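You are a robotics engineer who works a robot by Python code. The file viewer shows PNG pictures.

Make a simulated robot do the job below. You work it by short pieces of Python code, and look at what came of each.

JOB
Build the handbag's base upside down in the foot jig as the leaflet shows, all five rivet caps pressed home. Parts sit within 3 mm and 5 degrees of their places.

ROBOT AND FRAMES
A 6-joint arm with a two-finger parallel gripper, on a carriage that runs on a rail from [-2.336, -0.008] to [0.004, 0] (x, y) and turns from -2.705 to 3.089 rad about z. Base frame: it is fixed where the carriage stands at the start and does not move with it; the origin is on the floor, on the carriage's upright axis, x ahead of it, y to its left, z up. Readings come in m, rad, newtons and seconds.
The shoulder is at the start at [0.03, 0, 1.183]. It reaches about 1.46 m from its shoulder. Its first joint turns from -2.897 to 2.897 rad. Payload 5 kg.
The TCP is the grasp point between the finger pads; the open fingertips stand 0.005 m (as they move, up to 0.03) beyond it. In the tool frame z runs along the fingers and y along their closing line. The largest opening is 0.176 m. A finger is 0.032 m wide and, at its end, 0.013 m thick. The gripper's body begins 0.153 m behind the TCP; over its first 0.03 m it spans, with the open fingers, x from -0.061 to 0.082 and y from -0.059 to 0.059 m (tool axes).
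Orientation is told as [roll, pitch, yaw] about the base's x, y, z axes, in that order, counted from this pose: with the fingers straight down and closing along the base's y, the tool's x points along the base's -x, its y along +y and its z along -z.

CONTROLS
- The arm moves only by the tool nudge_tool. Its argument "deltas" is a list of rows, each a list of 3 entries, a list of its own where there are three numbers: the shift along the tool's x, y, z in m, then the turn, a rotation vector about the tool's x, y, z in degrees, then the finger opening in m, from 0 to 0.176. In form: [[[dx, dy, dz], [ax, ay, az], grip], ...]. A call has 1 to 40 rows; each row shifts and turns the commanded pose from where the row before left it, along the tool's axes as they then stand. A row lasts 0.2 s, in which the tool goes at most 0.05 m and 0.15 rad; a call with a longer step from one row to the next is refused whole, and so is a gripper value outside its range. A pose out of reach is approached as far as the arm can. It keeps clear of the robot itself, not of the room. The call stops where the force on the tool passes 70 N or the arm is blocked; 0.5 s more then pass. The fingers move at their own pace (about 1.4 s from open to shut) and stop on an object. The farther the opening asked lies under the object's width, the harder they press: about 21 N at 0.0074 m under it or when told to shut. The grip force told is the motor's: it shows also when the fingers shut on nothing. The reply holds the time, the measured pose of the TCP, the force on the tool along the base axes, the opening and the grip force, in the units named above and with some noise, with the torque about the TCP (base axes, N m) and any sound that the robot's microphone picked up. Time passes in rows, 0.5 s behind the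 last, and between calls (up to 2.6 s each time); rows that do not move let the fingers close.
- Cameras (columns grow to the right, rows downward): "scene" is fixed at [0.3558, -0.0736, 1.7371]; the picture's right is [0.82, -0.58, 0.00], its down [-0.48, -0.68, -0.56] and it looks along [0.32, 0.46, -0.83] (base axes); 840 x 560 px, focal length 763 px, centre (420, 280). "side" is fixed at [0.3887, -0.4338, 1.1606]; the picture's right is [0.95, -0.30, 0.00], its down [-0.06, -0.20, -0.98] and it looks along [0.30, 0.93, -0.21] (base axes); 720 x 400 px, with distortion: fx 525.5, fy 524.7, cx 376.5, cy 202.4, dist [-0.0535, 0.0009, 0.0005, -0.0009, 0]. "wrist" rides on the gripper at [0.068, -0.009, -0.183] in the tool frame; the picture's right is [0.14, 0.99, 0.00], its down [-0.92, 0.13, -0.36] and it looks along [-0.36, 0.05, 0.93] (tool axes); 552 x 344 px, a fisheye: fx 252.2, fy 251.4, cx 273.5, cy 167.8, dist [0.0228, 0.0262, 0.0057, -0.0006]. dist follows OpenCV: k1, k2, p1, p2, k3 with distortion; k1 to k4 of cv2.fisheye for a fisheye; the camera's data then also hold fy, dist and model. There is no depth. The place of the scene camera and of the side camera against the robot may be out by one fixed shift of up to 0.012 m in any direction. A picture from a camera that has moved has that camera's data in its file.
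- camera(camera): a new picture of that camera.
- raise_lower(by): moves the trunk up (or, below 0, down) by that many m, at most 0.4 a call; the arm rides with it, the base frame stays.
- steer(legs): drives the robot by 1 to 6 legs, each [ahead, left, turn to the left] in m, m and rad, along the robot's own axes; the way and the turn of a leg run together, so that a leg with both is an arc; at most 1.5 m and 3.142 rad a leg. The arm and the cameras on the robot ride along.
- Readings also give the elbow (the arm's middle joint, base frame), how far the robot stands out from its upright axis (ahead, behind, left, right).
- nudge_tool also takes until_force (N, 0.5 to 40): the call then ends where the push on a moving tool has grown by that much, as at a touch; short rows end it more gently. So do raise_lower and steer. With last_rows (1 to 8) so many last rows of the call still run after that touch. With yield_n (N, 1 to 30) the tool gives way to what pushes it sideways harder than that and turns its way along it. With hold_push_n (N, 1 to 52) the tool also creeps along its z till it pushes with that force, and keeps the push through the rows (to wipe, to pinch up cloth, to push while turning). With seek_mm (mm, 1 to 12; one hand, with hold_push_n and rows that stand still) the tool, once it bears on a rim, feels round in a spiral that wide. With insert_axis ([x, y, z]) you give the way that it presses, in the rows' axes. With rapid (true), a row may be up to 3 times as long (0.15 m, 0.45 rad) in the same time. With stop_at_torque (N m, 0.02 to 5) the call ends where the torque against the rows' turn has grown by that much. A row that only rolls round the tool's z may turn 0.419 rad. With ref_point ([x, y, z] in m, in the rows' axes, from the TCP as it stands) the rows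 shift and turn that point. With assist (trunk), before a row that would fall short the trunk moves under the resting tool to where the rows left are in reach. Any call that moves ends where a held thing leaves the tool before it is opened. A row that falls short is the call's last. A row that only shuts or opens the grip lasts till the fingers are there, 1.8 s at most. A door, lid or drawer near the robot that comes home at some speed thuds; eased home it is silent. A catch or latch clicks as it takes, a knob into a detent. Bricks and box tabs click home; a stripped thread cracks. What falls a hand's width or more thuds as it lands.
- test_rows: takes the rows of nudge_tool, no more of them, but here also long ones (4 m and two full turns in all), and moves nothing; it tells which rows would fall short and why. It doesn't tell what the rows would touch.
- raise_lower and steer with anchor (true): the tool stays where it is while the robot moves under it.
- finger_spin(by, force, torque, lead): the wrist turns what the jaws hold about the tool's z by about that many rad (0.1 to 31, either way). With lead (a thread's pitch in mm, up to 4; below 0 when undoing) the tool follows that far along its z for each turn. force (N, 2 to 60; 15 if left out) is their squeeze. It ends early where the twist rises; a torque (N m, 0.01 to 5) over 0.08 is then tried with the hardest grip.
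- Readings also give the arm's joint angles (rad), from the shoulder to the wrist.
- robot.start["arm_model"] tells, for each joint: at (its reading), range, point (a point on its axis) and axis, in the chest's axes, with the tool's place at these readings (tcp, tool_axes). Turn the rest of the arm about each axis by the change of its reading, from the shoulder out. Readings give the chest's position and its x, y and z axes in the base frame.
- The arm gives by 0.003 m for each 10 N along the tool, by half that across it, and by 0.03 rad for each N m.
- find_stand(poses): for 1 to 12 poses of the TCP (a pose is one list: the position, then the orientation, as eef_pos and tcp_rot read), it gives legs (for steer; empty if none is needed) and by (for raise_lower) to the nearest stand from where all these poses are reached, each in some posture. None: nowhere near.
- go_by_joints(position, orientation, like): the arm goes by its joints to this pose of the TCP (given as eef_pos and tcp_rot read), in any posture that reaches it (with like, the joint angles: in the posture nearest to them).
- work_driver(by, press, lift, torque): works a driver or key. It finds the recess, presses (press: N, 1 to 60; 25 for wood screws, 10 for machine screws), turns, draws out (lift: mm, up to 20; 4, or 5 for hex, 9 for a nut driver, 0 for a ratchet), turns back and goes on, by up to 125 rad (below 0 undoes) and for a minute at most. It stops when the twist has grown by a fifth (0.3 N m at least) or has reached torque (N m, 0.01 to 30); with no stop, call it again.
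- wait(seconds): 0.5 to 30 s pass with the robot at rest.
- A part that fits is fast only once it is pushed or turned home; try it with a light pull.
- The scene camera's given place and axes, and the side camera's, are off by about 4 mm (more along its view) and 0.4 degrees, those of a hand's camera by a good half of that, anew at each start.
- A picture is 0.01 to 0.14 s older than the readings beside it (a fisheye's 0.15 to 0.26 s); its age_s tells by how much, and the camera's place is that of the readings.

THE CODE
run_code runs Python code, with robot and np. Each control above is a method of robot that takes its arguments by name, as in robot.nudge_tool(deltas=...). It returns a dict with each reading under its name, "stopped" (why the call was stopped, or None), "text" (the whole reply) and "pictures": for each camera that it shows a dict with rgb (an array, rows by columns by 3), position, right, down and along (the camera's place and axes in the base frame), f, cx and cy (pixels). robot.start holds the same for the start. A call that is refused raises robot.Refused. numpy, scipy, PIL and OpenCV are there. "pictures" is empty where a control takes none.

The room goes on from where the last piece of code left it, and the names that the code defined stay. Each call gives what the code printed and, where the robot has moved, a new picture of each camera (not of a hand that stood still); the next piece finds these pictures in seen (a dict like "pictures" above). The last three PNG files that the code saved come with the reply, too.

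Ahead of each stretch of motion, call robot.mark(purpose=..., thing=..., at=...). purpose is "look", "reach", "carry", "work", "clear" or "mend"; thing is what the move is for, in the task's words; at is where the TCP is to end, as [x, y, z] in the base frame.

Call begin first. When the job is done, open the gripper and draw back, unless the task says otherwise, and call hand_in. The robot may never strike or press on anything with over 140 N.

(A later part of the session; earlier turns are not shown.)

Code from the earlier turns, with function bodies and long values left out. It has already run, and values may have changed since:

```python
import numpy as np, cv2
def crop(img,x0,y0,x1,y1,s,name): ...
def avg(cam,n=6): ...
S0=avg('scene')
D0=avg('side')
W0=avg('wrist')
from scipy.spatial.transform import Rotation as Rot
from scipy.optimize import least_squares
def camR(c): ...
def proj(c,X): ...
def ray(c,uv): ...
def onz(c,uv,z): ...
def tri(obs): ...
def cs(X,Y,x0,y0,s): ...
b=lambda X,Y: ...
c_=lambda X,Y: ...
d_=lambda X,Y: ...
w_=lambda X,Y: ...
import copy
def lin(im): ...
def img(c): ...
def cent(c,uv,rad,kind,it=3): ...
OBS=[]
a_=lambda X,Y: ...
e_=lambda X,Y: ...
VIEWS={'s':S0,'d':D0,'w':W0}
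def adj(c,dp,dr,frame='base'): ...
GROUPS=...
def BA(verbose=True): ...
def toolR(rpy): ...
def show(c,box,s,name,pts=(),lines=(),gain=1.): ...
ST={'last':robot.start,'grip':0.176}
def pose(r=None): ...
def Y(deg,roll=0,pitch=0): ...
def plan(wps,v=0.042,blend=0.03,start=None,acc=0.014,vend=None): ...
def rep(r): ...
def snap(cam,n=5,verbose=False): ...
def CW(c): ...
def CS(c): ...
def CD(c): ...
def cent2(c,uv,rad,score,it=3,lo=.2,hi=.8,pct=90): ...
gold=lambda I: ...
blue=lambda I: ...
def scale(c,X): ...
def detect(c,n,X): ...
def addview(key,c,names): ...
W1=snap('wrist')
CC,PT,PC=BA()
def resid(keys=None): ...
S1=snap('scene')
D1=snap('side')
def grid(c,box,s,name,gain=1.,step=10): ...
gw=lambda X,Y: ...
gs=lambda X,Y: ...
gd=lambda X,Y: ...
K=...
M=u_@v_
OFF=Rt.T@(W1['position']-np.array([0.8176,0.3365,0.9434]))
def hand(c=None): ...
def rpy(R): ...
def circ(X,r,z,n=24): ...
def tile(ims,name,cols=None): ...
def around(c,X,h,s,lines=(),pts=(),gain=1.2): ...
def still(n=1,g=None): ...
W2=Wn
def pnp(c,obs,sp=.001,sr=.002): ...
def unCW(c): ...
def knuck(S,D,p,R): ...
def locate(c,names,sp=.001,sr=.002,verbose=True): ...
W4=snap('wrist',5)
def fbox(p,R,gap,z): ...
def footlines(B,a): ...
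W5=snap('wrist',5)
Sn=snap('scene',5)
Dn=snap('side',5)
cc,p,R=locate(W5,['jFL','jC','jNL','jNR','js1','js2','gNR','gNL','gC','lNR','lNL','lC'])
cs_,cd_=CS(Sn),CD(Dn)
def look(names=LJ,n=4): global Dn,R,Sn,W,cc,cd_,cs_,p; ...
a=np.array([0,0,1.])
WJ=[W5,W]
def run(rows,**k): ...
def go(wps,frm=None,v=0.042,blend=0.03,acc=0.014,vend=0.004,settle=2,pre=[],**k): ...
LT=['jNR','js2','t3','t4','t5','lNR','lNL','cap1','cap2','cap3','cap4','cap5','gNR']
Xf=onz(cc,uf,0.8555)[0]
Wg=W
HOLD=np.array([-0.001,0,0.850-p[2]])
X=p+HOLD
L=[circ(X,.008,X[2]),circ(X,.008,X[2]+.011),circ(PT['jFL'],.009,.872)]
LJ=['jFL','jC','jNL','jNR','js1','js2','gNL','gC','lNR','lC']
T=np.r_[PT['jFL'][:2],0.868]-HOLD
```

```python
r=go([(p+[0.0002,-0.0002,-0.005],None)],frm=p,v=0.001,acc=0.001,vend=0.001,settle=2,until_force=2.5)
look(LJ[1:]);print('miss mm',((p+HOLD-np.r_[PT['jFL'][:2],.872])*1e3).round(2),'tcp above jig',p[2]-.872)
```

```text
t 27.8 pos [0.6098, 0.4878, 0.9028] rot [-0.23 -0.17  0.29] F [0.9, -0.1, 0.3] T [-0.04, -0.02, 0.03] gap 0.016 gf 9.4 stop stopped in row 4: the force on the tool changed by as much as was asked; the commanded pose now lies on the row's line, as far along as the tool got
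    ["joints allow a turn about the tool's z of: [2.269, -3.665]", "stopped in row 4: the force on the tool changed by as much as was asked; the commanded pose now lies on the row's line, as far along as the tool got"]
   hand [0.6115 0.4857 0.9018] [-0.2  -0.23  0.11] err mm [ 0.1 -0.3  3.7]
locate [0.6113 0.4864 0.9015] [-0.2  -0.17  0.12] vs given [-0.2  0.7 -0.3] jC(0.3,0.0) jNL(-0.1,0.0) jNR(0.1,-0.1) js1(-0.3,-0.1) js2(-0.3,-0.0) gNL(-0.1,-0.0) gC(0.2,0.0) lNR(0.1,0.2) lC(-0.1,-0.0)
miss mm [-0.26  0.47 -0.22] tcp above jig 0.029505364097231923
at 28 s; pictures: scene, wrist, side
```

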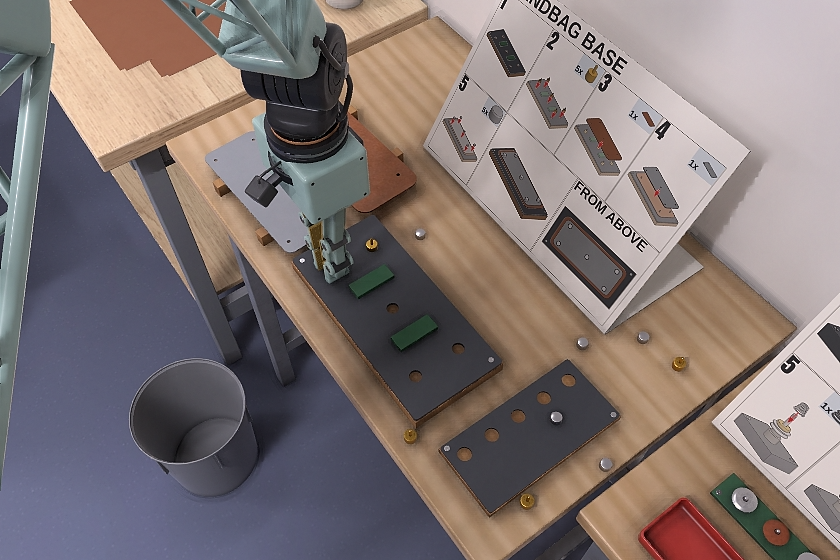

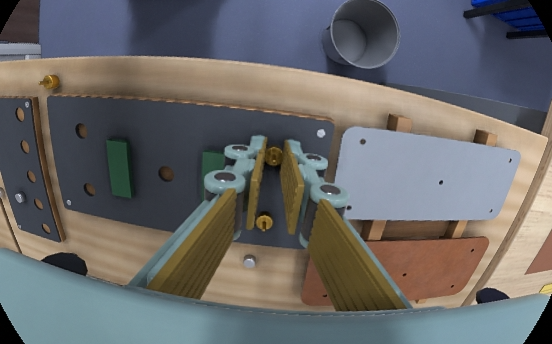

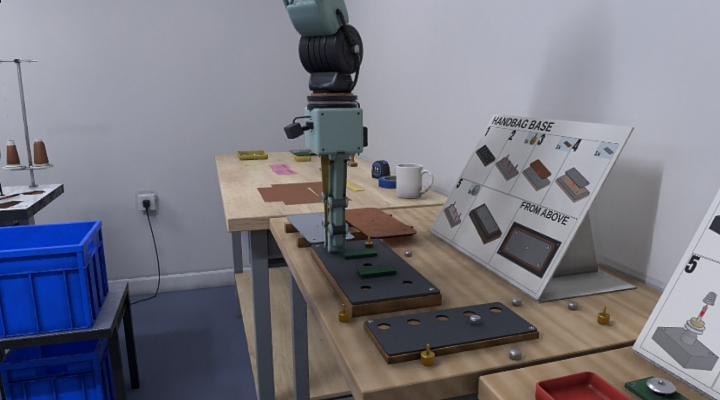

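```python
from scipy.ndimage import gaussian_filter
def ycc(I): return np.stack([I@[.299,.587,.114],I@[-.1687,-.3313,.5],I@[.5,-.4187,-.0813]],-1)
def patch(c,X,h,ss=4):
    u=proj(c,X)[0];x0=int(round(u[0]))-h;y0=int(round(u[1]))-h;n=2*h+1
    if x0<0 or y0<0 or x0+n>c['rgb'].shape[1] or y0+n>c['rgb'].shape[0]: return None
    g=(np.arange(n*ss)+.5)/ss-.5;xx,yy=np.meshgrid(x0+g,y0+g);D=ray(c,np.c_[xx.ravel(),yy.ravel()]).reshape(n*ss,n*ss,3)
    return dict(I=ycc(img(c)[y0:y0+n,x0:x0+n]),D=D,o=c['position'],n=n,ss=ss,px=np.linalg.norm(X-c['position'])/c['f'])
def disc(pa,x,y,r,z):
    t=(z-pa['o'][2])/pa['D'][...,2];d=np.hypot(pa['o'][0]+t*pa['D'][...,0]-x,pa['o'][1]+t*pa['D'][...,1]-y)
    return np.clip((r-d)/(pa['px']/pa['ss']*1.5)+.5,0,1)
def down(pa,m,s): n,ss=pa['n'],pa['ss'];return gaussian_filter(m,s*ss,mode='nearest').reshape(n,ss,n,ss).mean((1,3))
def linres(pa,masks,sy=.45,sc=.9,wt=(1,1.5,1.5),valid=None,grad=(0,)):
    n=pa['n'];yy,xx=np.mgrid[-1:1:n*1j,-1:1:n*1j];out=[]
    My=[down(pa,m,sy) for m in masks];Mc=[down(pa,m,sc) for m in masks]
    for ch in range(3):
        Ms=My if ch==0 else Mc;A=[m.ravel() for m in Ms]
        for g in grad: A+=[(Ms[g]*xx).ravel(),(Ms[g]*yy).ravel()]
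        A=np.array(A).T;b=pa['I'][...,ch].ravel()
        if valid is not None: A=A[valid.ravel()];b=b[valid.ravel()]
        out.append((A@np.linalg.lstsq(A,b,rcond=None)[0]-b)*wt[ch])
    return np.concatenate(out)
def fitpocket(c,X,ztop=.872,fix=None):
    h=int(scale(c,X)*.009+3.5);pa=patch(c,X,h)
    if pa is None: return None
    def f(q):
        r,d=(q[2],q[3]) if fix is None else fix
        a=disc(pa,q[0],q[1],r,ztop);b=disc(pa,q[0],q[1],r,ztop-d)*a;return linres(pa,[1-a,b,a-b],grad=(0,1))
    q0=np.r_[X[:2],.009,.004] if fix is None else X[:2]
    s=least_squares(lambda e:f(q0+e*1e-3),np.zeros(len(q0)),diff_step=None,x_scale=1,jac='3-point',method='trf') if False else least_squares(lambda e:f(q0+(e-1)*1e-3),np.ones(len(q0)),diff_step=.03)
    return q0+(s.x-1)*1e-3,np.sqrt(np.mean(s.fun**2))
allj=['jFL','jC','jNL','jNR','js1','js2','gNR','gNL','gC','lNR','lNL','lC']
for nm,c,ns in(('W4',locate(W4,allj,verbose=False)[0],['jFL','jC','jNL','jNR']),('W5',locate(W5,allj,verbose=False)[0],['jFL','jC','jNR']),('now',cc,['jC','jNL','jNR']),('s',CC['s'],['jFL','jFR','jC','jNL','jNR']),('w',CC['w'],['jFL','jFR','jC','jNL','jNR']),('w1',CC['w1'],['jFR'])):
    for n in ns:
        o=fitpocket(c,PT[n]);print(nm,n,((o[0][:2]-PT[n][:2])*1e3).round(2),(o[0][2:]*1e3).round(2),round(o[1],1))
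```

```text
W4 jFL [-0.28 -0.07] [8.07 2.94] 2.3
W4 jC [-0.26 -0.15] [8.25 4.58] 1.9
W4 jNL [-0.19 -0.48] [8.25 4.3 ] 1.6
W4 jNR [-0.18 -0.34] [8.26 4.72] 1.6
W5 jFL [-0.24 -0.03] [8.01 1.09] 2.7
W5 jC [-0.15 -0.03] [8.34 4.81] 2.3
W5 jNR [-0.27 -0.4 ] [8.11 4.25] 2.1
now jC [ 0.07 -0.07] [8.3  5.23] 1.4
now jNL [-0.05 -0.67] [8.21 4.87] 1.8
now jNR [-0.08 -0.22] [8.3  4.62] 1.3
s jFL [-0.59 -0.05] [8.09 1.95] 4.7
s jFR [-0.86 -0.15] [7.9  2.09] 3.1
s jC [-0.36 -0.1 ] [7.8  0.62] 2.7
s jNL [-0.45 -0.41] [8.01 0.77] 2.6
s jNR [-0.59 -0.24] [7.96 1.  ] 2.3
w jFL [-0.16  0.17] [8.52 4.31] 1.2
w jFR [-0.49  0.17] [8.3  6.65] 1.0
w jC [0.03 0.03] [ 9.   12.07] 1.0
w jNL [-0.02  0.21] [8.47 4.86] 1.1
w jNR [-0.19  0.48] [8.09 4.66] 1.2
w1 jFR [-0.5  0. ] [8.19 4.08] 2.1
at 28 s; pictures: none, as the robot has not moved
```

```python
def run(rows,**k):
    r=robot.nudge_tool(deltas=rows,**k);ST['last']=r;ST['grip']=rows[-1][2];rep(r)
    if 'commanded pose is now the measured' in r['text']: ST['cmdR']=toolR(r['tcp_rot'])
    elif not r['stopped']:
        for row in rows: ST['cmdR']=ST['cmdR']@Rot.from_rotvec(np.radians(row[1])).as_matrix()
    return r
ST['cmdR']=Y(0)
def steps(ds,g=None): return [[(ST['cmdR'].T@np.array(d,float)).tolist(),[0,0,0],ST['grip'] if g is None else g] for d in ds]
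r=run(steps([(0,-.0006,0),(0,0,0),(0,0,-.001),(0,0,-.001),(0,0,-.001),(0,0,0),(0,0,0)]),until_force=3)
look(LJ[1:]);print('miss mm',((p+HOLD-np.r_[PT['jFL'][:2],.872])*1e3).round(2),'tcp above jig',p[2]-.872)
X=p+HOLD
L=[circ(X,.008,X[2]),circ(X,.008,X[2]+.011)]
tile([around(cc,X,25,12,[],gain=1.5),around(cc,X,25,12,L,gain=1.5),around(cd_,X,15,20,fbox(p,R,.016,.028),gain=1.5)],'a.png')
```

```text
t 29.4 pos [0.6109, 0.4874, 0.9024] rot [-0.23 -0.17  0.29] F [1.9, 0.5, 0.6] T [0.02, -0.07, -0.01] gap 0.016 gf 9.7 stop stopped in row 5: the force on the tool changed by as much as was asked; the commanded pose now lies on the row's line, as far along as the tool got
    ["joints allow a turn about the tool's z of: [2.269, -3.665]", "stopped in row 5: the force on the tool changed by as much as was asked; the commanded pose now lies on the row's line, as far along as the tool got"]
locate [0.6116 0.486  0.9004] [-0.12 -0.15  0.06] vs given [ 1.4 -0.1 -1.7] jC(0.4,-0.0) jNL(-0.1,-0.0) jNR(0.0,-0.1) js1(-0.2,0.1) js2(-0.5,0.2) gNL(-0.2,-0.2) gC(0.2,0.0) lNR(0.2,0.4) lC(-0.1,-0.1)
miss mm [ 0.11  0.11 -1.29] tcp above jig 0.02843591696366865
at 29 s; pictures: scene, wrist, side, a.png
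```

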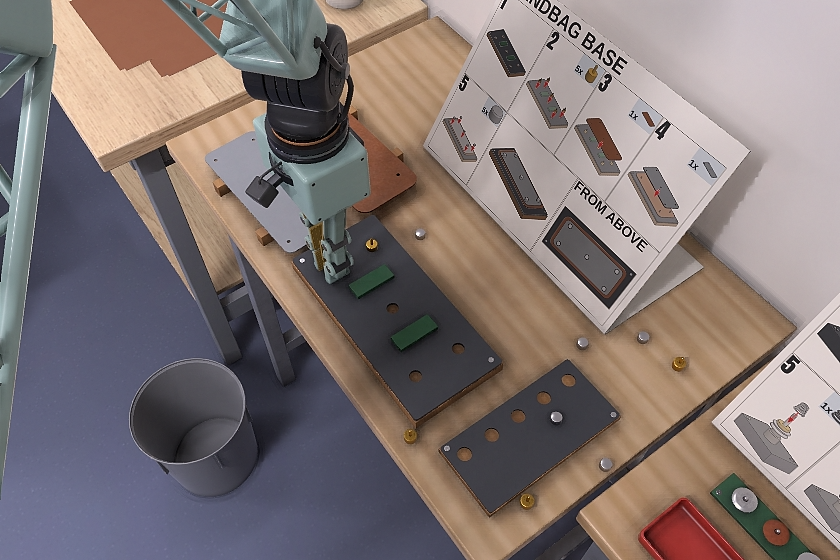

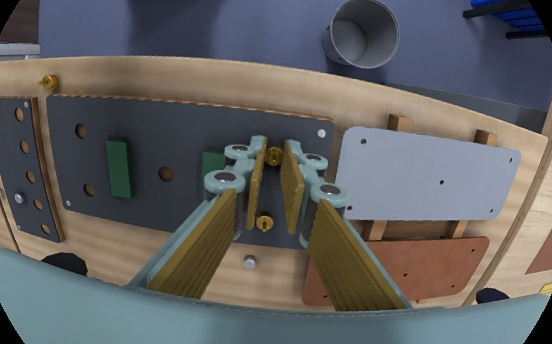

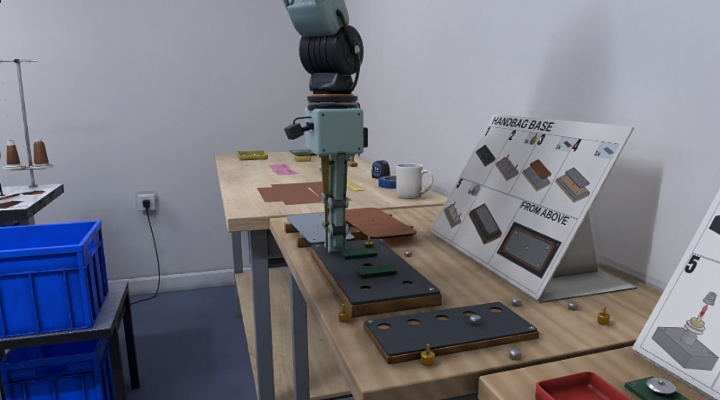

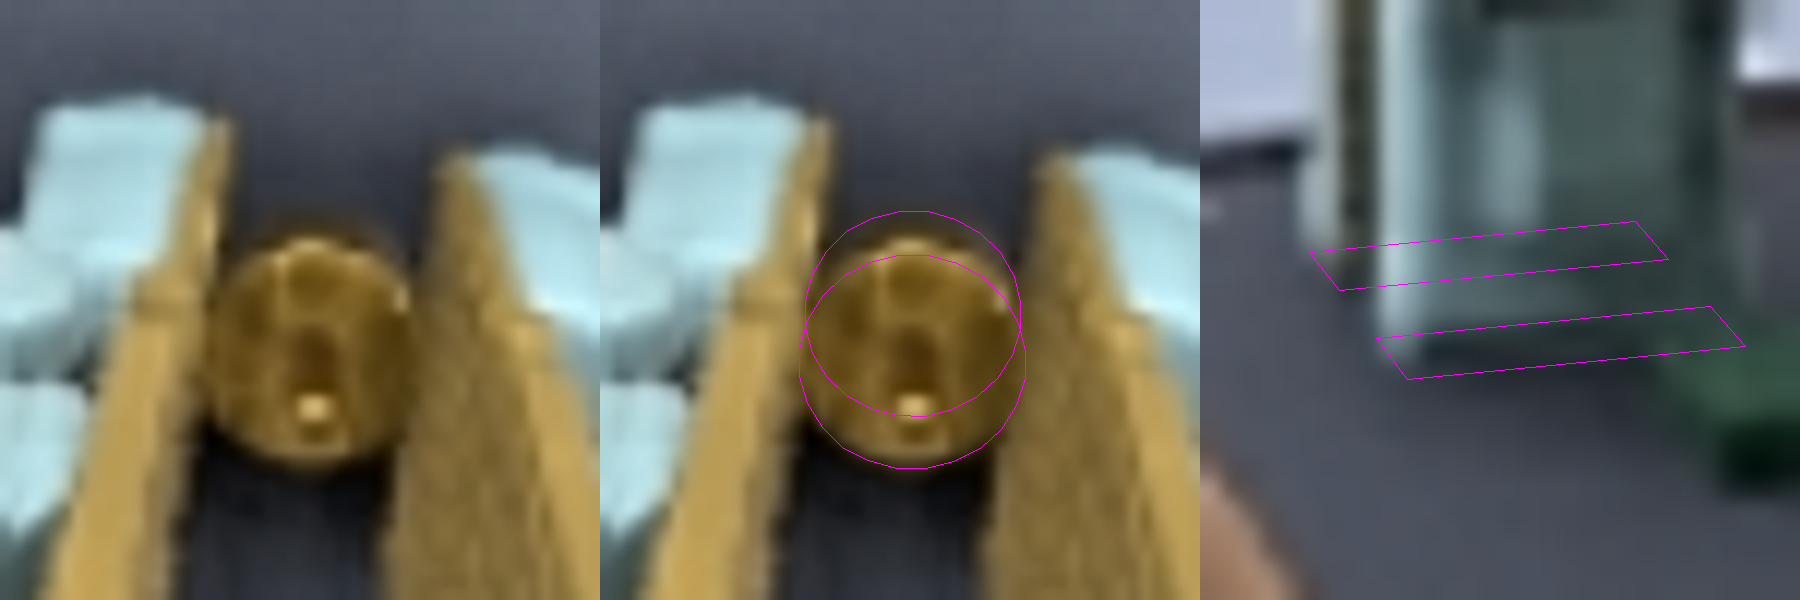

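```python
robot.mark(purpose='clear',thing='second foot',at=[p[0],p[1],0.94])
r=run(still(1,0.028)+steps([(0,0,.002)],0.028)+still(1,0.028))
look(LJ[1:])
B=np.r_[PT['jFL'][:2],.868]
tile([around(c,PT['jFL']+[0,0,.008],h,300/h,footlines(B,a) if k else [],gain=1.5) for k in(0,1) for c,h in((cd_,15),(cs_,15),(cc,25))],'a.png',3)
```

```text
t 30.6 pos [0.6088, 0.4868, 0.9028] rot [-0.11 -0.17  0.29] F [0.4, 0.1, -0.2] T [0.02, -0.01, -0.03] gap 0.0277 gf 0.0 stop None
    ["joints allow a turn about the tool's z of: [2.269, -3.665]"]
locate [0.611  0.4853 0.9014] [-0.16 -0.14  0.08] vs given [ 0.8 -0.6 -1.9] jC(0.3,-0.1) jNL(0.0,0.1) jNR(0.0,-0.1) js1(-0.2,-0.1) js2(-0.7,0.1) gNL(-0.1,0.0) gC(0.3,-0.1) lNR(-0.0,0.3) lC(-0.1,-0.1)
at 31 s; pictures: scene, wrist, side, a.png
```

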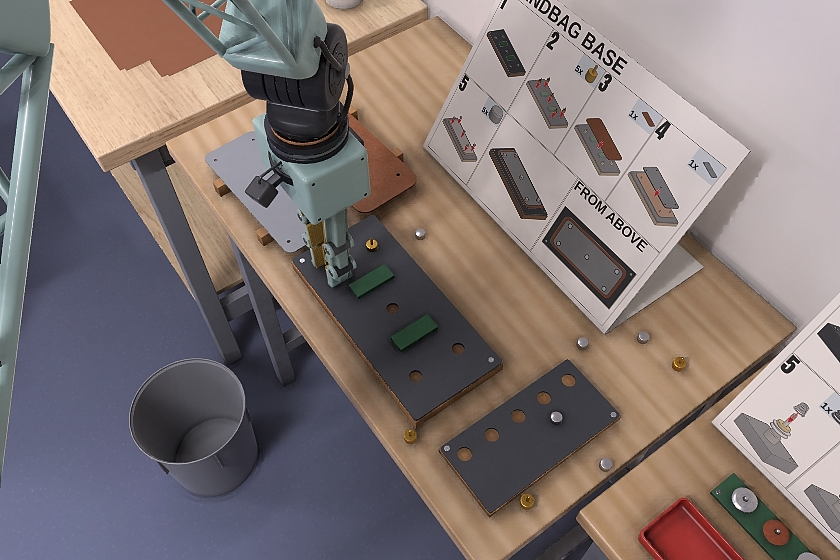

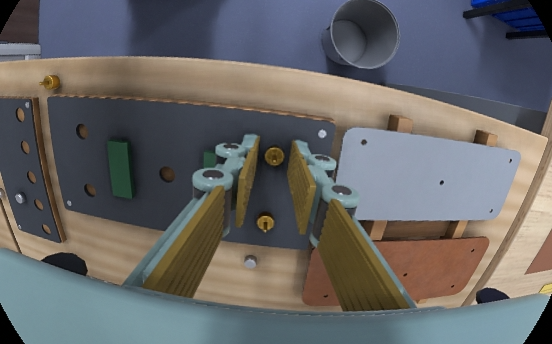

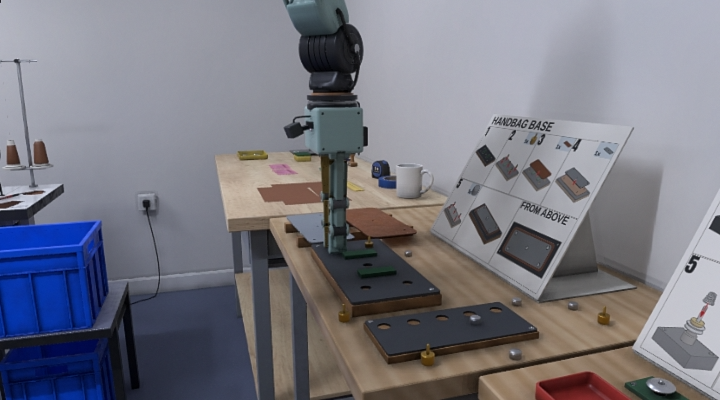

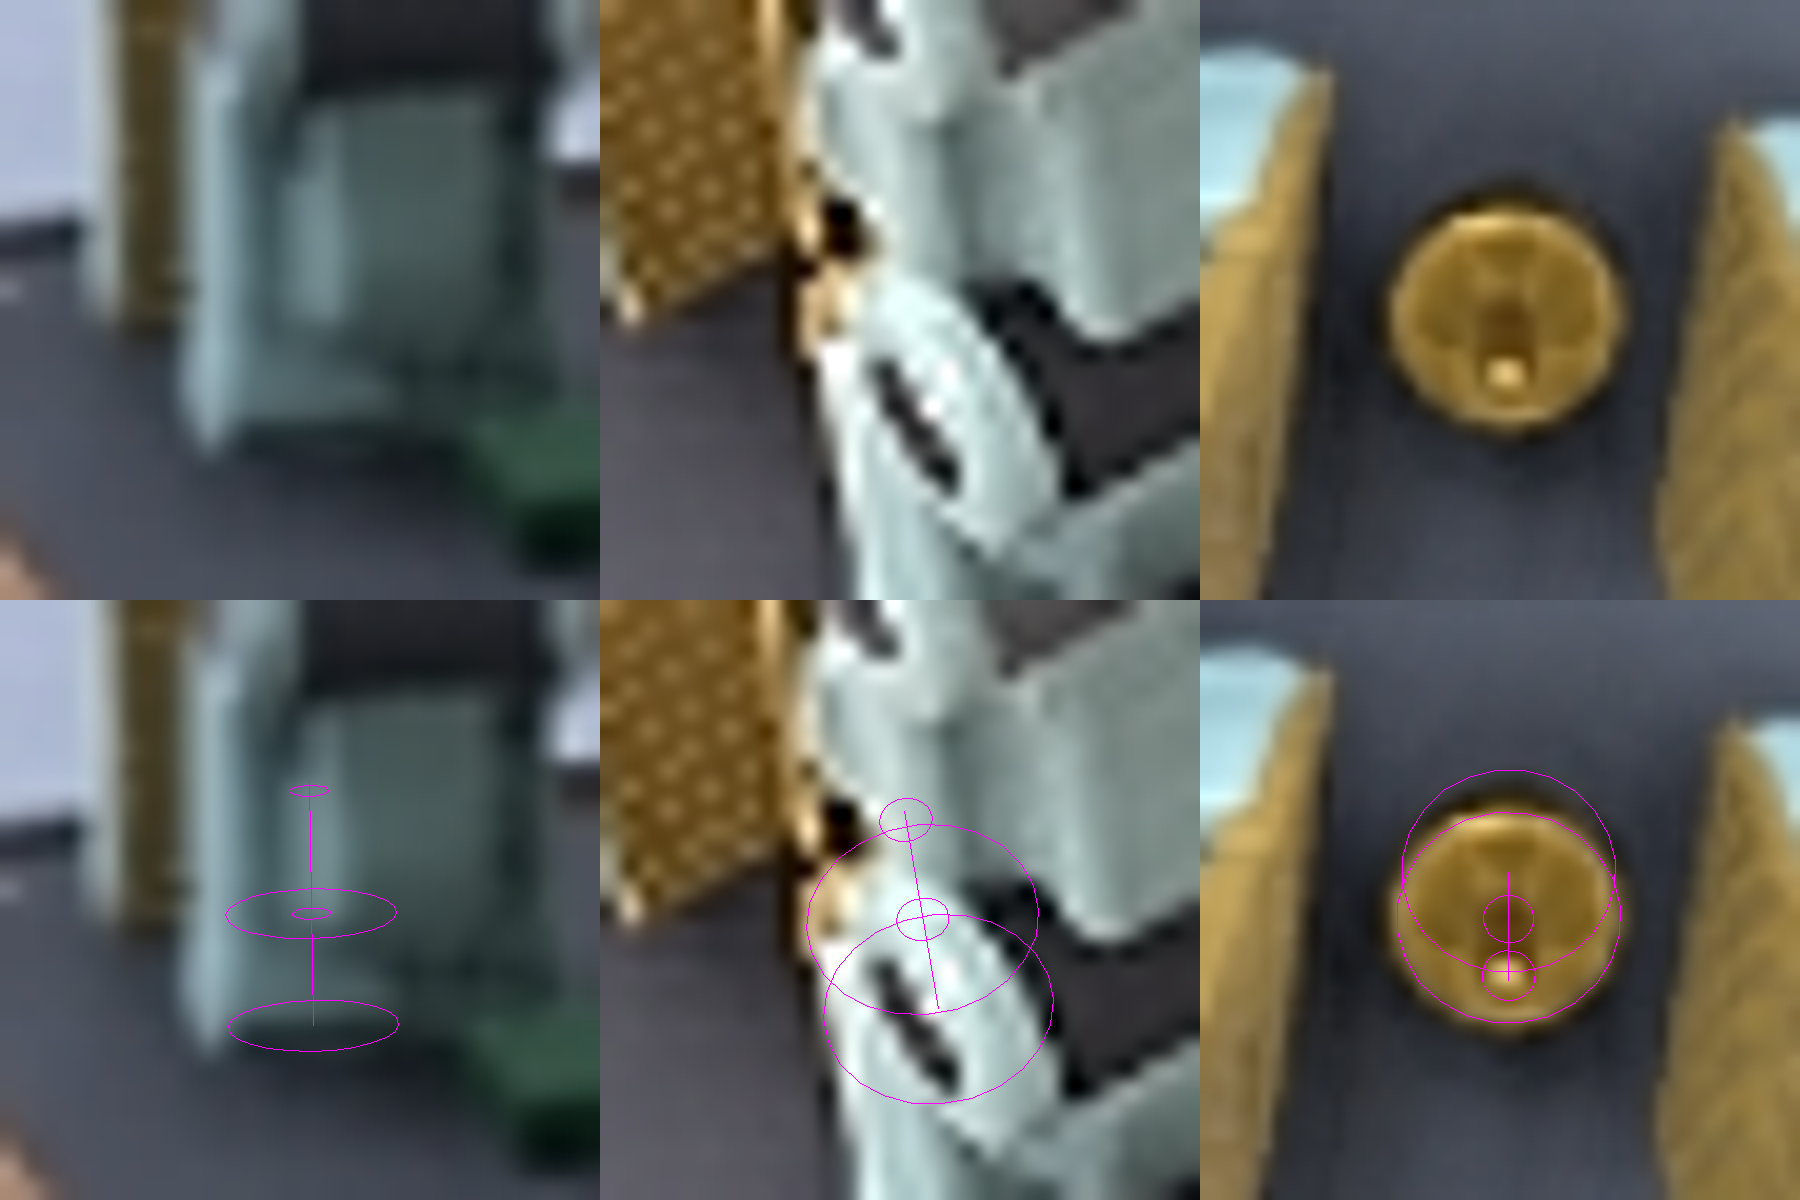

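```python
import time; t0=time.time()
def fitdisc(c,X,r,h=None):
    h=h or int(scale(c,X)*r+2.5);pa=patch(c,X,h)
    if pa is None: return None
    def f(q):
        a=disc(pa,q[0],q[1],r,X[2]);return linres(pa,[1-a,a],grad=(0,))
    s=least_squares(lambda e:f(X[:2]+(e-1)*1e-3),np.ones(2),diff_step=.03);return X[:2]+(s.x-1)*1e-3,np.sqrt(np.mean(s.fun**2))
detect0=detect
POCK=('jFL','jFR','jC','jNL','jNR');TR=('t1','t2','t3','t4','t5')
for n in POCK: PT[n][2]=.872
for n in TR: PT[n][2]=.862
def detect(c,n,X):
    if n in POCK or n in TR:
        mid=X-[0,0,.0017];u,_=detect0(c,n,mid)
        if u is None or np.linalg.norm(u-proj(c,mid)[0])>5: return None,1
        X0=onz(c,u,mid[2])[0];X0[2]=X[2]
        if c.get('model')!='fisheye': return proj(c,X0)[0],.3
        o=fitpocket(c,X0,X[2],fix=(.0083,.0043) if n in POCK else TRFIX)
        if o is None or o[1]>5: return None,1
        return proj(c,np.r_[o[0],X[2]])[0],.15
    if n[:2] in('js','ts'):
        u,_=detect0(c,n,X)
        if u is None: return None,1
        return u,.4
    return detect0(c,n,X)
c=locate.__globals__['CW'](Wg)
for n in('t4','t5'): print(fitpocket(CC['w1'],PT[n],.862))
```

```text
(array([0.72901556, 0.17090889, 0.00855855, 0.00114499]), np.float64(2.2092525068226965))
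(array([0.77103201, 0.1711876 , 0.00860216, 0.001144  ]), np.float64(2.2178848843148797))
at 31 s; pictures: none, as the robot has not moved
```

```python
TRFIX=(.0087,.002)
VW={'w':(W0,['jFL','jFR','jC','jNL','jNR','js1','js2','t1','t4','t5','ts1','gNL','gNR','gFL','lNR','lNL','lC','cap1','cap2','cap3']),
'w1':(W1,['jFR','js2','t4','t5','gNR','gC','lNR','lNL','lC','cap1','cap2','cap3']),
'w2':(W2,['jFR','t4','t5','gNR','lNR','lNL','cap1','cap3','cap5']),
'w4':(W4,['jFL','jC','jNL','jNR','js1','js2','gNR','gNL','gC','gFL','gFR','lNL','lC','t2','t3','t4','t5','cap2']),
'w5':(W5,['jFL','jC','jNR','js1','js2','gNL','gC','gFL','gFR','lNR','lNL','cap2','t4','t5']),
'w6':(WJ[1],['jFL','jC','jNR','js1','js2','gNL','gC','gFL','gFR','lNR','cap2']),
'w7':(Wg,['js2','t4','t5','lNR','lNL','cap1','cap2','cap3','cap5']),
'w8':(W,['jC','jNL','jNR','js1','js2','gNL','gC','gFL','gFR','lNR','lC','t1','t2','t3','cap1'])}
# add the leather's far holes
for n,uv in(('lFL',(487,200)),('lFR',(467,243))):
    c=locate(W4,allj,verbose=False)[0];PT[n]=onz(c,cent(c,uv,4,'dark'),.8742)[0];print(n,PT[n]);VW['w4'][1].append(n)
GROUPS[5]=['lNR','lC','lNL','lFL','lFR'];VW['w1'][1].append('lFR');VW['w8'][1].extend(['lFL','lFR'])
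for n in('lFR',): OBS.append(['s',n,cent(S0,np.array(b(496,113))-.5,3,'dark'),.4])
OBS.append(['d','lFL',cent(D0,np.array(d_(339,101))-.5,(3,2),'dark'),.4])
for k,(c,ns) in VW.items():
    cl,_,_=locate(c,[n for n in ns if n not in('lFL','lFR')],sp=.002,verbose=False);VIEWS[k]=c
    OBS[:]=[o for o in OBS if not(o[0]==k and (k!='w' or o[1] in ns))]
    for n in ns:
        uu,sg=detect(cl,n,PT[n])
        if uu is not None and np.linalg.norm(uu-proj(cl,PT[n])[0])<1.8: OBS.append([k,n,uu,sg])
        else: print('skip',k,n)
for o in OBS:
    if o[0]=='s' and (o[1] in POCK or o[1] in TR): o[2]=o[2]+proj(CC['s'],PT[o[1]])[0]-proj(CC['s'],PT[o[1]]-[0,0,.0017])[0];o[3]=.3
    if o[0]=='d' and o[1] in TR: o[2]=o[2]+proj(CC['d'],PT[o[1]])[0]-proj(CC['d'],PT[o[1]]-[0,0,.0015])[0];o[3]=.3
GROUPS[0]=list(POCK)+['js1','js2'];GROUPS[2]=list(TR)+['ts1','ts2']
PATT={'j':['jNL','jNR','jC','jFL','jFR'],'g':['gNL','gNR','gC','gFL','gFR'],'l':['lNL','lNR','lC','lFL','lFR']}
PAT=np.array([[-.034,-.1],[.034,-.1],[0,0],[-.034,.1],[.034,.1]])
def rigid(Pxy,pat=PAT):
    c=Pxy.mean(0);m=pat.mean(0);A=pat-m;Bq=Pxy-c;th=np.arctan2((A[:,0]*Bq[:,1]-A[:,1]*Bq[:,0]).sum(),(A*Bq).sum());Rm=np.array([[np.cos(th),-np.sin(th)],[np.sin(th),np.cos(th)]])
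    return c-Rm@m,th,Bq-A@Rm.T
def BA(verbose=True):
    names=sorted({o[1] for o in OBS if sum(p[1]==o[1] for p in OBS)>1})
    X0=np.array([PT[n] for n in names]);ix={n:i for i,n in enumerate(names)}
    wv=[k for k in VIEWS if k[0]=='w']
    byv={k:[o for o in OBS if o[0]==k and o[1] in ix] for k in VIEWS}
    nc=21+6*len(wv)
    def cams(p):
        out={'s':adj(S0,p[0:3]+p[18:21],p[3:6]),'d':adj(D0,p[6:9]+p[18:21],p[9:12])}
        for i,k in enumerate(wv):
            e=p[21+6*i:27+6*i]; out[k]=adj(VIEWS[k],p[12:15]+e[:3],p[15:18]+e[3:],'cam')
        return out
    sig=np.r_[[.004]*3,[.007]*3,[.004]*3,[.007]*3,[.0005]*3,[.004]*3,[.007]*3,([.001]*3+[.001]*3)*len(wv)]
    def res(p):
        C=cams(p);X=p[nc:].reshape(-1,3);r=[p[:nc]/sig]
        for k,ob in byv.items():
            if ob: r.append(((proj(C[k],X[[ix[o[1]] for o in ob]])-np.array([o[2] for o in ob]))/np.array([o[3] for o in ob])[:,None]).ravel())
        for g in GROUPS:
            z=X[[ix[n] for n in g if n in ix],2]
            if len(z)>1: r.append((z-z.mean())/.0002)
        for g in PATT.values(): r.append(rigid(X[[ix[n] for n in g],:2])[2].ravel()/.00015)
        return np.concatenate(r)
    s=least_squares(res,np.r_[np.zeros(nc),X0.ravel()],x_scale=1e-3,loss='soft_l1',f_scale=2)
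    X=s.x[nc:].reshape(-1,3)
    print('cost',s.cost,len(s.fun)-len(s.x));print('cam mm/mrad',(s.x[:21]*1e3).round(1));print((s.x[21:nc].reshape(-1,6)*1e3).round(1))
    for n in names: print(n,X[ix[n]].round(4),((X[ix[n]]-X0[ix[n]])*1e3).round(1),end=' | ')
    return cams(s.x),{n:X[ix[n]] for n in names},s.x[:nc]
PTold=copy.deepcopy(PT);PCold=PC.copy()
CC,PT2,PC=BA();PT.update(PT2);print();resid()
for k,g in PATT.items():
    c,th,e=rigid(np.array([PT[n][:2] for n in g]));print(k,c,np.degrees(th),(e*1e3).round(2).tolist())
print(time.time()-t0)
```

```text
lFL [0.70439517 0.77189271 0.8742    ]
lFR [0.77222028 0.77641667 0.8742    ]
skip w t1
skip w t4
skip w t5
skip w1 lFR
skip w8 t1
cost 48.77434924966968 343
cam mm/mrad [ 0.4  2.9  1.1 -3.8  2.8  2.8  1.7 -3.1  1.2 -0.9  1.2 -0.1  0.1 -0.
  0.  -0.1 -0.8 -0.2  6.8 -0.7  7.7]
[[-0.1  0.5 -0.6 -0.2  0.1 -1.2]
 [ 0.4 -0.5 -0.8  0.1  0.1  0. ]
 [ 0.8  0.4  0.1  0.1  0.4  0.8]
 [ 0.   0.5  0.  -0.4 -0.5 -0.1]
 [ 0.4  0.3 -1.   0.4 -0.1 -0.6]
 [-0.1 -0.2  0.2 -0.3 -0.2  1. ]
 [-0.5 -1.1  1.3  0.2  0.2 -0.1]
 [-0.7 -0.1  1.1  0.2 -0.   0.1]]
LBf [0.8629 0.6193 0.8538] [-1.1 -0.4  2. ] | LBn [0.8615 0.1986 0.8522] [-0.9  0.6  2.1] | LFt [1.0509 0.1969 0.8516] [-1.2  0.9  2. ] | LTn [1.0095 0.1974 1.1158] [-1.4  0.7  1.3] | cap1 [0.7549 0.4774 0.8583] [-0.6 -0.3  2.3] | cap2 [0.825  0.2037 0.8582] [-0.7  0.6  2.2] | cap3 [0.897  0.1636 0.8582] [-1.   0.8  2.2] | cap4 [0.7209 0.1402 0.8694] [-0.5  0.7  2. ] | cap5 [0.735  0.0631 0.8582] [-0.5  0.8  2.2] | f1 [0.8171 0.3375 0.8578] [-1.2  0.4  2. ] | f2 [0.8069 0.2886 0.8578] [-1.   0.8  2. ] | f3 [0.9053 0.1072 0.8578] [-0.9  0.9  2. ] | f4 [0.5633 0.2287 0.8578] [-0.1  0.2  2. ] | f5 [0.6278 0.0832 0.8578] [-0.2  0.7  2. ] | gC [0.614  0.6647 0.8753] [-0.6 -0.2  1.7] | gFL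 [0.5734 0.7624 0.8756] [-0.6 -1.4  1.9] | gFR [0.6413 0.7668 0.8754] [-0.5 -1.1  1.8] | gNL [0.5867 0.5628 0.8755] [-0.4 -0.5  1.8] | gNR [0.6546 0.5671 0.8753] [-0.4 -0.2  1.7] | jC [0.6448 0.3858 0.8738] [-0.4  0.1  1.8] | jFL [0.6101 0.4856 0.8739] [-0.4 -0.1  1.9] | jFR [0.6781 0.486  0.8737] [-0.9 -0.2  1.7] | jNL [0.6116 0.2856 0.8738] [-0.2 -0.   1.8] | jNR [0.6795 0.2861 0.8738] [-0.5  0.3  1.8] | jbNR [0.716  0.2374 0.8522] [-0.5  0.4  2. ] | jcNL [0.5778 0.2374 0.8739] [-0.1  0.2  1.9] | jcNR [0.7131 0.2387 0.8739] [-0.5  0.4  1.9] | js1 [0.5858 0.5238 0.8739] [-0.4 -0.5  1.9] | js2 [0.7038 0.2482 0.874 ] [-0.4  0.3  1.9] | lC [0.7438 0.6731 0.8759] [-0.9 -0.4  1.7] | lFL [0.7034 0.7706 0.8759] [-1.  -1.3  1.7] | lFR [0.7712 0.7751 0.8759] [-1.  -1.3  1.7] | lNL [0.7165 0.5711 0.876 ] [-0.6 -0.6  1.8] | lNR [0.7844 0.5755 0.876 ] [-0.7 -0.3  1.8] | t1 [0.6022 0.1705 0.864 ] [-0.2  0.5  2. ] | t2 [0.6444 0.1708 0.8639] [-0.2  0.7  1.9] | t3 [0.6864 0.1711 0.8639] [-0.3  0.7  1.9] | t4 [0.7284 0.1715 0.864 ] [-0.6  0.8  2. ] | t5 [0.7705 0.1717 0.8639] [-0.5  0.8  1.9] | tbNR [0.7919 0.097  0.8527] [-0.6  0.9  2. ] | tcFR [0.7894 0.1942 0.864 ] [-0.6  0.6  1.9] | tcNL [0.5837 0.0973 0.8639] [-0.   0.7  1.9] | ts1 [0.5887 0.1887 0.864 ] [-0.1  0.5  1.9] | ts2 [0.7838 0.1037 0.864 ] [-0.6  0.9  1.9] | 
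s jFL(0.2,0.2) jFR(0.3,-0.0) jC(0.1,0.2) jNL(-0.1,0.1) jNR(0.1,0.2) js1(0.0,-0.2) js2(-0.2,-0.2) t1(-0.0,0.0) t4(0.1,0.1) t5(-0.0,0.1) ts1(0.1,-0.0) ts2(-0.1,0.0) gNL(-0.1,0.0) gC(0.1,-0.0) gFL(-0.1,-0.1) gFR(-0.1,0.0) lNR(-0.1,0.1) lC(0.2,0.0) cap1(0.1,-0.2) cap2(0.1,-0.1) cap3(0.2,-0.0) cap4(-0.0,0.0) cap5(-0.0,-0.1) f1(-0.0,-0.1) f2(-0.1,-0.0) f3(0.1,-0.1) f4(-0.1,-0.1) f5(-0.2,-0.4) LBn(0.1,-0.4) LBf(-0.3,0.1) LTn(-0.3,0.0) LFt(-0.2,0.0) jcNL(0.1,-0.4) jcNR(0.3,-0.1) jbNR(0.0,-0.0) tcNL(-0.3,0.1) tcFR(-0.3,-0.1) tbNR(0.2,-0.1) t2(-0.1,0.1) t3(-0.0,0.1) lFR(-0.0,0.1)
d jFL(-0.2,-0.2) jFR(-0.1,0.1) jC(-0.1,-0.1) jNL(-0.0,-0.0) jNR(-0.0,-0.2) js1(-0.2,0.1) js2(0.0,-0.1) t1(0.0,-0.1) t4(0.1,-0.6) t5(0.1,-0.0) ts1(-0.1,-0.2) ts2(0.3,-0.3) gNL(0.1,-0.0) gNR(-0.1,-0.3) gC(0.2,0.2) gFR(0.3,0.2) lNR(-0.1,-0.0) lC(0.1,-0.1) cap1(-0.2,0.4) cap2(-0.1,0.2) cap3(-0.4,0.0) cap4(0.0,-0.0) cap5(-0.4,2.0) f1(-0.2,0.0) f2(-0.1,0.2) f3(-0.1,-0.2) f4(-0.2,0.2) f5(-0.0,0.8) LBn(-0.4,0.4) LBf(0.3,-0.0) LTn(0.3,-0.1) LFt(0.2,-0.1) jcNL(-0.1,1.6) jcNR(-0.3,0.3) jbNR(-0.0,0.0) tcNL(0.1,0.9) tcFR(0.7,-0.1) tbNR(-0.2,0.1) t2(0.1,-0.0) t3(0.1,-0.0) lFL(0.0,-0.0)
w ts2(-0.4,-0.0) f1(-0.3,0.2) f2(-0.2,0.3) f3(-0.2,-0.1) f4(-0.2,0.3) f5(-0.5,0.1) LBn(-0.7,0.2) LBf(-0.0,0.2) jcNL(0.2,-0.1) jcNR(0.2,-0.1) tcNL(0.7,0.6) tcFR(0.2,-0.8) jFL(0.0,0.1) jFR(0.0,-0.2) jC(-0.0,-0.0) jNL(0.1,0.1) jNR(0.2,-0.1) js1(-0.1,0.2) js2(0.0,-0.1) ts1(-0.2,0.0) gNL(-0.1,0.0) gNR(-0.1,-0.1) gFL(0.1,0.2) lNR(0.1,0.1) lNL(0.1,0.1) lC(0.0,0.2) cap1(-0.3,-0.6) cap2(-0.0,-0.1) cap3(-0.1,0.1)
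w1 jFR(-0.0,0.0) js2(-0.1,-0.1) t4(-0.0,0.1) t5(0.0,-0.0) gNR(0.0,-0.0) gC(-0.1,-0.1) lNR(-0.1,-0.0) lNL(0.2,0.0) lC(-0.0,0.1) cap1(0.0,-0.0) cap2(0.1,-0.2) cap3(-0.0,-0.0)
w2 jFR(-0.0,-0.0) t4(-0.0,-0.1) t5(-0.0,0.0) gNR(-0.2,0.0) lNR(-0.0,-0.0) lNL(0.1,0.0) cap1(0.2,0.1) cap3(0.3,0.2) cap5(0.1,0.0)
w4 jFL(-0.1,-0.0) jC(0.0,-0.1) jNL(-0.0,0.0) jNR(0.0,0.1) js1(0.0,0.1) js2(-0.2,0.2) gNR(-0.1,0.0) gNL(0.1,0.1) gC(-0.1,0.0) gFL(0.2,0.1) gFR(-0.0,0.1) lNL(-0.0,-0.1) lC(0.0,-0.2) t2(-0.0,0.0) t3(0.0,0.0) t4(0.0,-0.1) t5(-0.0,-0.1) cap2(0.0,0.1) lFL(0.0,0.1) lFR(0.1,-0.1)
w5 jFL(0.0,-0.0) jC(0.0,0.0) jNR(-0.0,-0.1) js1(-0.0,-0.1) js2(-0.2,-0.0) gNL(0.1,0.0) gC(-0.1,0.0) gFL(-0.0,-0.1) gFR(0.1,0.0) lNR(-0.1,0.2) lNL(-0.1,0.0) cap2(0.0,-0.2) t4(0.1,0.0) t5(-0.0,0.0)
w6 jFL(0.1,0.1) jC(-0.0,0.0) jNR(-0.0,0.0) js1(-0.0,-0.0) js2(-0.2,0.0) gNL(0.0,-0.1) gC(-0.0,-0.1) gFL(0.0,-0.1) gFR(0.1,-0.0) lNR(-0.2,-0.1) cap2(0.2,0.1)
w7 js2(0.1,-0.2) t4(0.0,-0.0) t5(0.1,0.0) lNR(-0.0,-0.1) lNL(-0.1,-0.0) cap1(0.2,0.1) cap2(-0.2,0.2) cap3(-0.2,-0.1) cap5(-0.1,0.0)
w8 jC(0.0,0.0) jNL(0.0,0.0) jNR(-0.0,0.0) js1(-0.0,0.0) js2(-0.3,0.2) gNL(-0.0,0.0) gC(0.1,-0.1) gFL(0.1,0.0) gFR(0.0,-0.0) lNR(0.2,0.2) lC(0.0,-0.1) t2(0.0,-0.0) t3(0.0,-0.0) cap1(-0.3,0.1) lFL(-0.1,-0.0) lFR(-0.2,-0.0)
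j [0.64481881 0.38582559] 0.3960418046699205 [[0.04, 0.04], [-0.01, -0.01], [-0.02, 0.02], [0.01, 0.01], [-0.02, -0.06]]
g [0.61400844 0.66476004] 3.7986529965659317 [[0.02, 0.04], [0.0, -0.08], [0.03, -0.06], [-0.02, 0.07], [-0.03, 0.03]]
l [0.74385196 0.67307445] 3.7612547383478905 [[0.0, 0.03], [0.01, -0.02], [-0.02, 0.01], [0.02, -0.0], [-0.02, -0.02]]
53.07447338104248
at 31 s; pictures: none, as the robot has not moved
```

```python
GZ=np.array([0,0,-.00185])
for n in PT: PT[n]=PT[n]+GZ
PC[18:21]+=GZ
for k in CC: CC[k]['position']=CC[k]['position']+GZ
def CW(c):
    q=adj(c,PC[12:15],PC[15:18],'cam');q['position']=q['position']+GZ;return q
c3={'w':CC['w1'],'s':CS(S1),'d':CD(D1)};KX={}
for n,v in K.items(): KX[n]=tri([(c3[a],uu) for a,uu in v.items()]);print(n,KX[n].round(4))
mid=(KX['k2+']+KX['k2-'])/2;mid[1]=np.mean([KX[n][1] for n in('k1+','k1-','k2+','k2-')])
tcp=mid+[.0166,0,-.01575];cu=unCW(CC['w1']);Rt=camR(cu).T@M;print(OFF,end=' -> ');OFF=Rt.T@(cu['position']-tcp);print(OFF,tcp)
def locate(c,names,sp=.002,sr=.0012,verbose=True):
    cc=CW(c)
    for it in range(2):
        obs=[];nm=[]
        for n in names:
            if it==0 and (n in POCK or n in TR): u,sg=detect0(cc,n,PT[n]-[0,0,.0017]);X=PT[n]-[0,0,.0017]
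            else: u,sg=detect(cc,n,PT[n]);X=PT[n]
            if u is not None and np.linalg.norm(u-proj(cc,X)[0])<(5.5 if it==0 else 1.2): obs.append((X,u,sg));nm.append(n)
        cc,s=pnp(CW(c),obs,sp,sr)
    p,R=hand(unCW(cc))
    if verbose: print('locate',p.round(4),rpy(R).round(2),'vs given',((p-hand(c)[0]-GZ)*1e3).round(1),' '.join('%s(%.1f,%.1f)'%(n,*(o[1]-proj(cc,o[0])[0])) for n,o in zip(nm,obs)))
    return cc,p,R
LJ=['jC','jNL','jNR','js1','js2','gNL','gC','gFL','gFR','lNR','lC','lFL','lFR','t2','t3']
cc,p,R=locate(W,LJ)
def fitfoot(c,X,ztop):
    X=np.r_[X[:2],ztop];uu=cent2(c,proj(c,X)[0],scale(c,X)*.008+2,lambda I:I[...,0]-I[...,2],pct=None);return onz(c,uu,ztop)[0]
print(fitfoot(cc,PT['jFL'],.879)-PT['jFL'])
# second leaflet and others
for nm,uv in(('leaf2 corner',(712,424)),):
    print(nm,onz(CC['s'],uv,.85))
print('green',[onz(CC['s'],np.array(b(*q))-.5,.8785)[0].round(4) for q in((591,755),(720,680),(750,715),(623,792),(738,935),(868,856),(903,895),(773,977))])
print({n:PT[n].round(4) for n in('f3','f4','f5','jcNL','tcNL','tcFR','tbNR')})
show(CC['s'],(380,380,640,540),6,'a.png',lines=[circ(PT[n],.008,z) for n in('f4','f5') for z in(.85,.861)])
```

```text
k1+ [0.8001 0.3741 1.0091]
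k2+ [0.8    0.3728 0.9591]
k1- [0.8006 0.2995 1.0095]
k2- [0.8004 0.3006 0.959 ]
tipN+ [0.8012 0.3548 0.9151]
tipN- [0.8017 0.3174 0.9139]
tipF+ [0.8324 0.3553 0.9133]
[ 0.06819524 -0.00986365 -0.18299835] -> [ 0.06819984 -0.00977194 -0.18187634] [0.81681047 0.33672284 0.94326909]
locate [0.6106 0.4851 0.9015] [-0.15 -0.2   0.18] vs given [ 0.4 -0.7 -1. ] jC(0.0,0.0) jNL(0.0,0.0) jNR(-0.0,0.0) js1(-0.1,0.0) js2(-0.4,0.2) gNL(-0.1,0.0) gC(0.1,-0.1) gFL(0.1,0.0) gFR(0.0,-0.0) lNR(0.1,0.2) lC(0.0,-0.1) lFL(-0.1,0.0) lFR(-0.2,0.0) t2(0.1,0.0) t3(0.0,-0.0)
[-0.00031303 -0.00033097  0.0069693 ]
leaf2 corner [[0.88116118 0.02442923 0.85      ]]
green [array([0.6144, 0.4468, 0.8785]), array([0.6749, 0.4471, 0.8785]), array([0.6751, 0.4265, 0.8785]), array([0.6152, 0.4253, 0.8785]), array([0.6157, 0.3477, 0.8785]), array([0.675 , 0.3474, 0.8785]), array([0.6757, 0.326 , 0.8785]), array([0.6163, 0.3256, 0.8785])]
{'f3': array([0.9053, 0.1072, 0.8559]), 'f4': array([0.5633, 0.2287, 0.8559]), 'f5': array([0.6278, 0.0832, 0.8559]), 'jcNL': array([0.5778, 0.2374, 0.872 ]), 'tcNL': array([0.5837, 0.0973, 0.8621]), 'tcFR': array([0.7894, 0.1942, 0.8621]), 'tbNR': array([0.7919, 0.097 , 0.8509])}
at 31 s; pictures: a.png
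```

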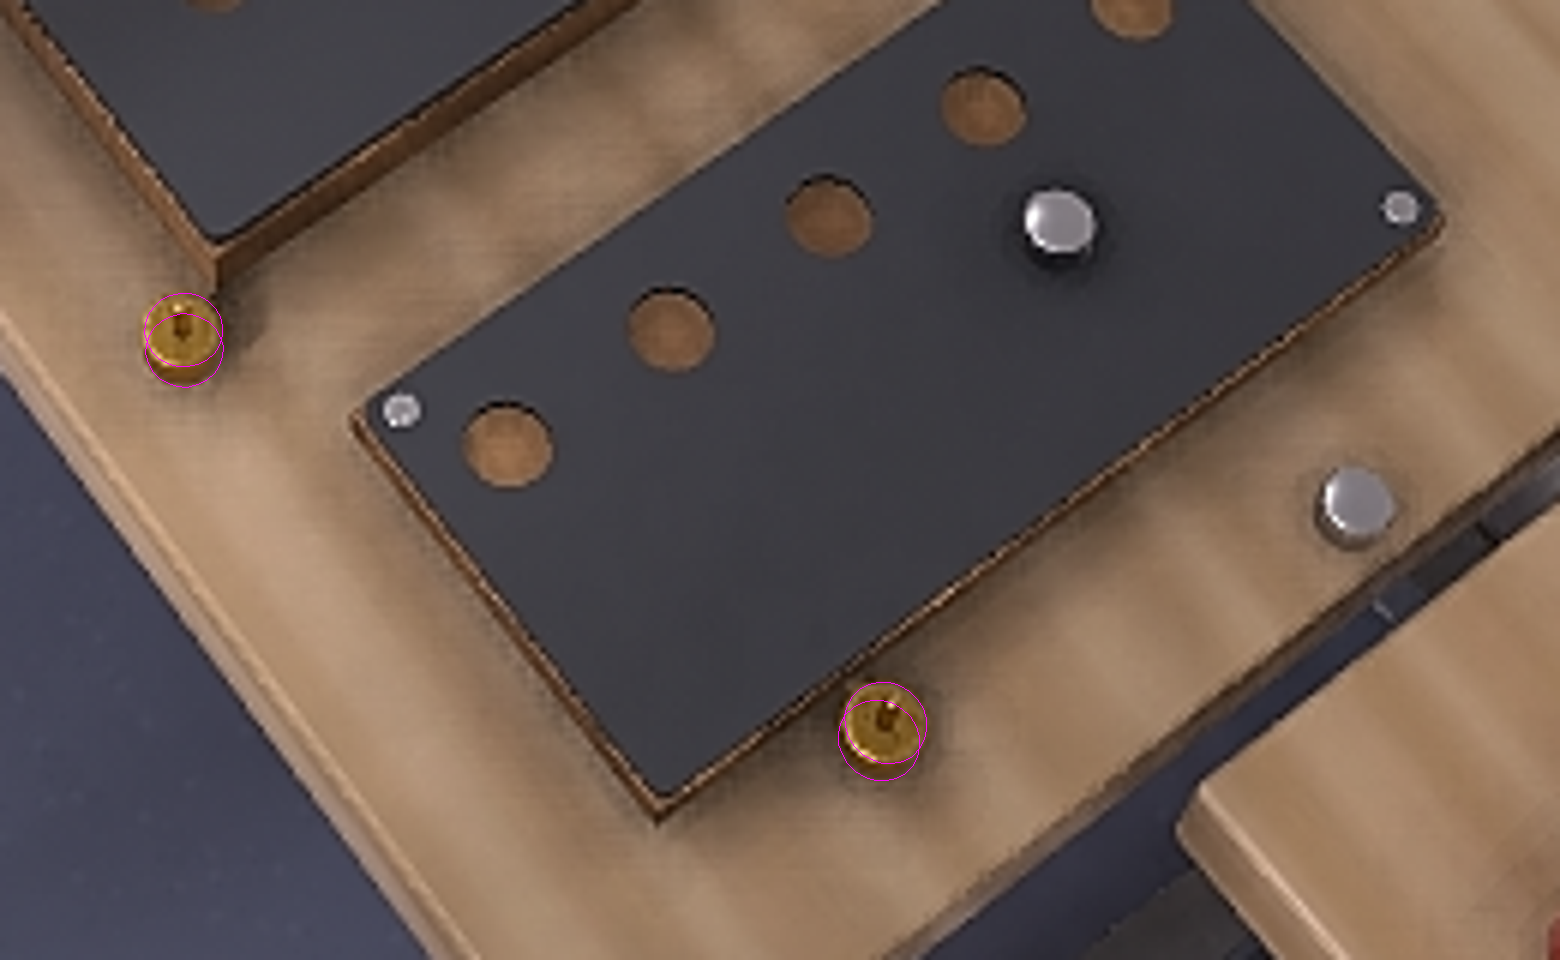

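```python
ALL=set(['jC','jNL','jNR','js1','js2','gNL','gNR','gC','gFL','gFR','lNL','lNR','lC','lFL','lFR','t1','t2','t3','t4','t5','ts1','cap1','cap2','cap3','cap5'])
def occl(c,gap):
    p,R=hand(c);m=np.zeros(c['rgb'].shape[:2],np.uint8);g=gap/2;cw=adj(c,PC[12:15],PC[15:18],'cam')
    ext=.028-max(0,gap-.06)**2*1.7;dz=ext-.028
    for s in(-1,1):
        for box in([(x,s*y,z+dz) for x in(-.017,.017) for y in(g,g+.014) for z in(.028,-.02)],[(x,s*y,z+dz) for x in(-.02,.02) for y in(g,g+.029) for z in(-.006,-.075)],
                   [(x,s*y,-.065+dz) for x in(-.02,.02) for y in(g+.005,g+.03)]+[(x,s*y,-.15) for x in(-.02,.02) for y in(.02,.06)]):
            cv2.fillConvexPoly(m,cv2.convexHull(proj(cw,p+np.array(box)@R.T).round().astype(np.int32)),1)
    m[275:]=1;yy,xx=np.mgrid[:m.shape[0],:m.shape[1]];m[np.hypot(xx-273.5,yy-168)>270]=1
    return m
def visible(c,names=None):
    m=occl(c,ST['last']['finger_gap']);dt=cv2.distanceTransform(1-m,cv2.DIST_L2,3);cw=CW(c);out=[]
    for n in sorted(names or ALL):
        uu=proj(cw,PT[n])[0];x,y=int(round(uu[0])),int(round(uu[1]));rad=scale(cw,PT[n])*(.004 if n[0] in'gl' or n[1]=='s' else .009)+3
        if 0<=x<552 and 0<=y<344 and dt[y,x]>rad and (PT[n]-cw['position'])@cw['along']>0: out.append(n)
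    return out
def look(names=None,n=4,fixed=True):
    global W,Sn,Dn,cc,p,R,cs_,cd_
    W=snap('wrist',n);cc,p,R=locate(W,visible(W,names))
    if fixed: Sn=snap('scene',n);Dn=snap('side',n);cs_,cd_=CS(Sn),CD(Dn)
X=PT['f4']
robot.mark(purpose='reach',thing='third foot',at=[X[0],X[1],0.8805])
r=go([((p[0],p[1],0.945),None,0.032),((X[0],X[1],0.945),Y(37)),((X[0],X[1],0.906),None)],frm=p,blend=0.025)
look()
uf,_=detect(cc,'f4',X);Xf=onz(cc,uf,0.8555)[0];print('foot',Xf,X)
pp=np.r_[Xf[:2],.8805]
around(cc,X,50,8,[circ(Xf,.008,.850),circ(Xf,.008,.861)]+fbox(pp,R,.016,.009)).save('a.png')
```

```text
t 33.4 pos [0.5618, 0.2287, 0.9061] rot [ 0.    0.   37.07] F [0.0, -0.4, -0.6] T [-0.03, -0.01, 0.0] gap 0.0322 gf 0.0 stop None
    ['mean force: [0.1, 0.28, -0.29]', "joints allow a turn about the tool's z of: [3.142, -2.793]"]
   hand [0.5635 0.2289 0.9087] [-0.04 -0.09 37.06] err mm [0.3 0.3 2.7]
locate [0.5639 0.228  0.9063] [-3.000e-02 -8.000e-02  3.703e+01] vs given [ 0.4 -1.  -0.6] cap5(-0.1,0.1) jNL(0.0,-0.0)
foot [0.5639803  0.22903189 0.8555    ] [0.56327074 0.22868622 0.85592421]
at 33 s; pictures: scene, wrist, side, a.png
```

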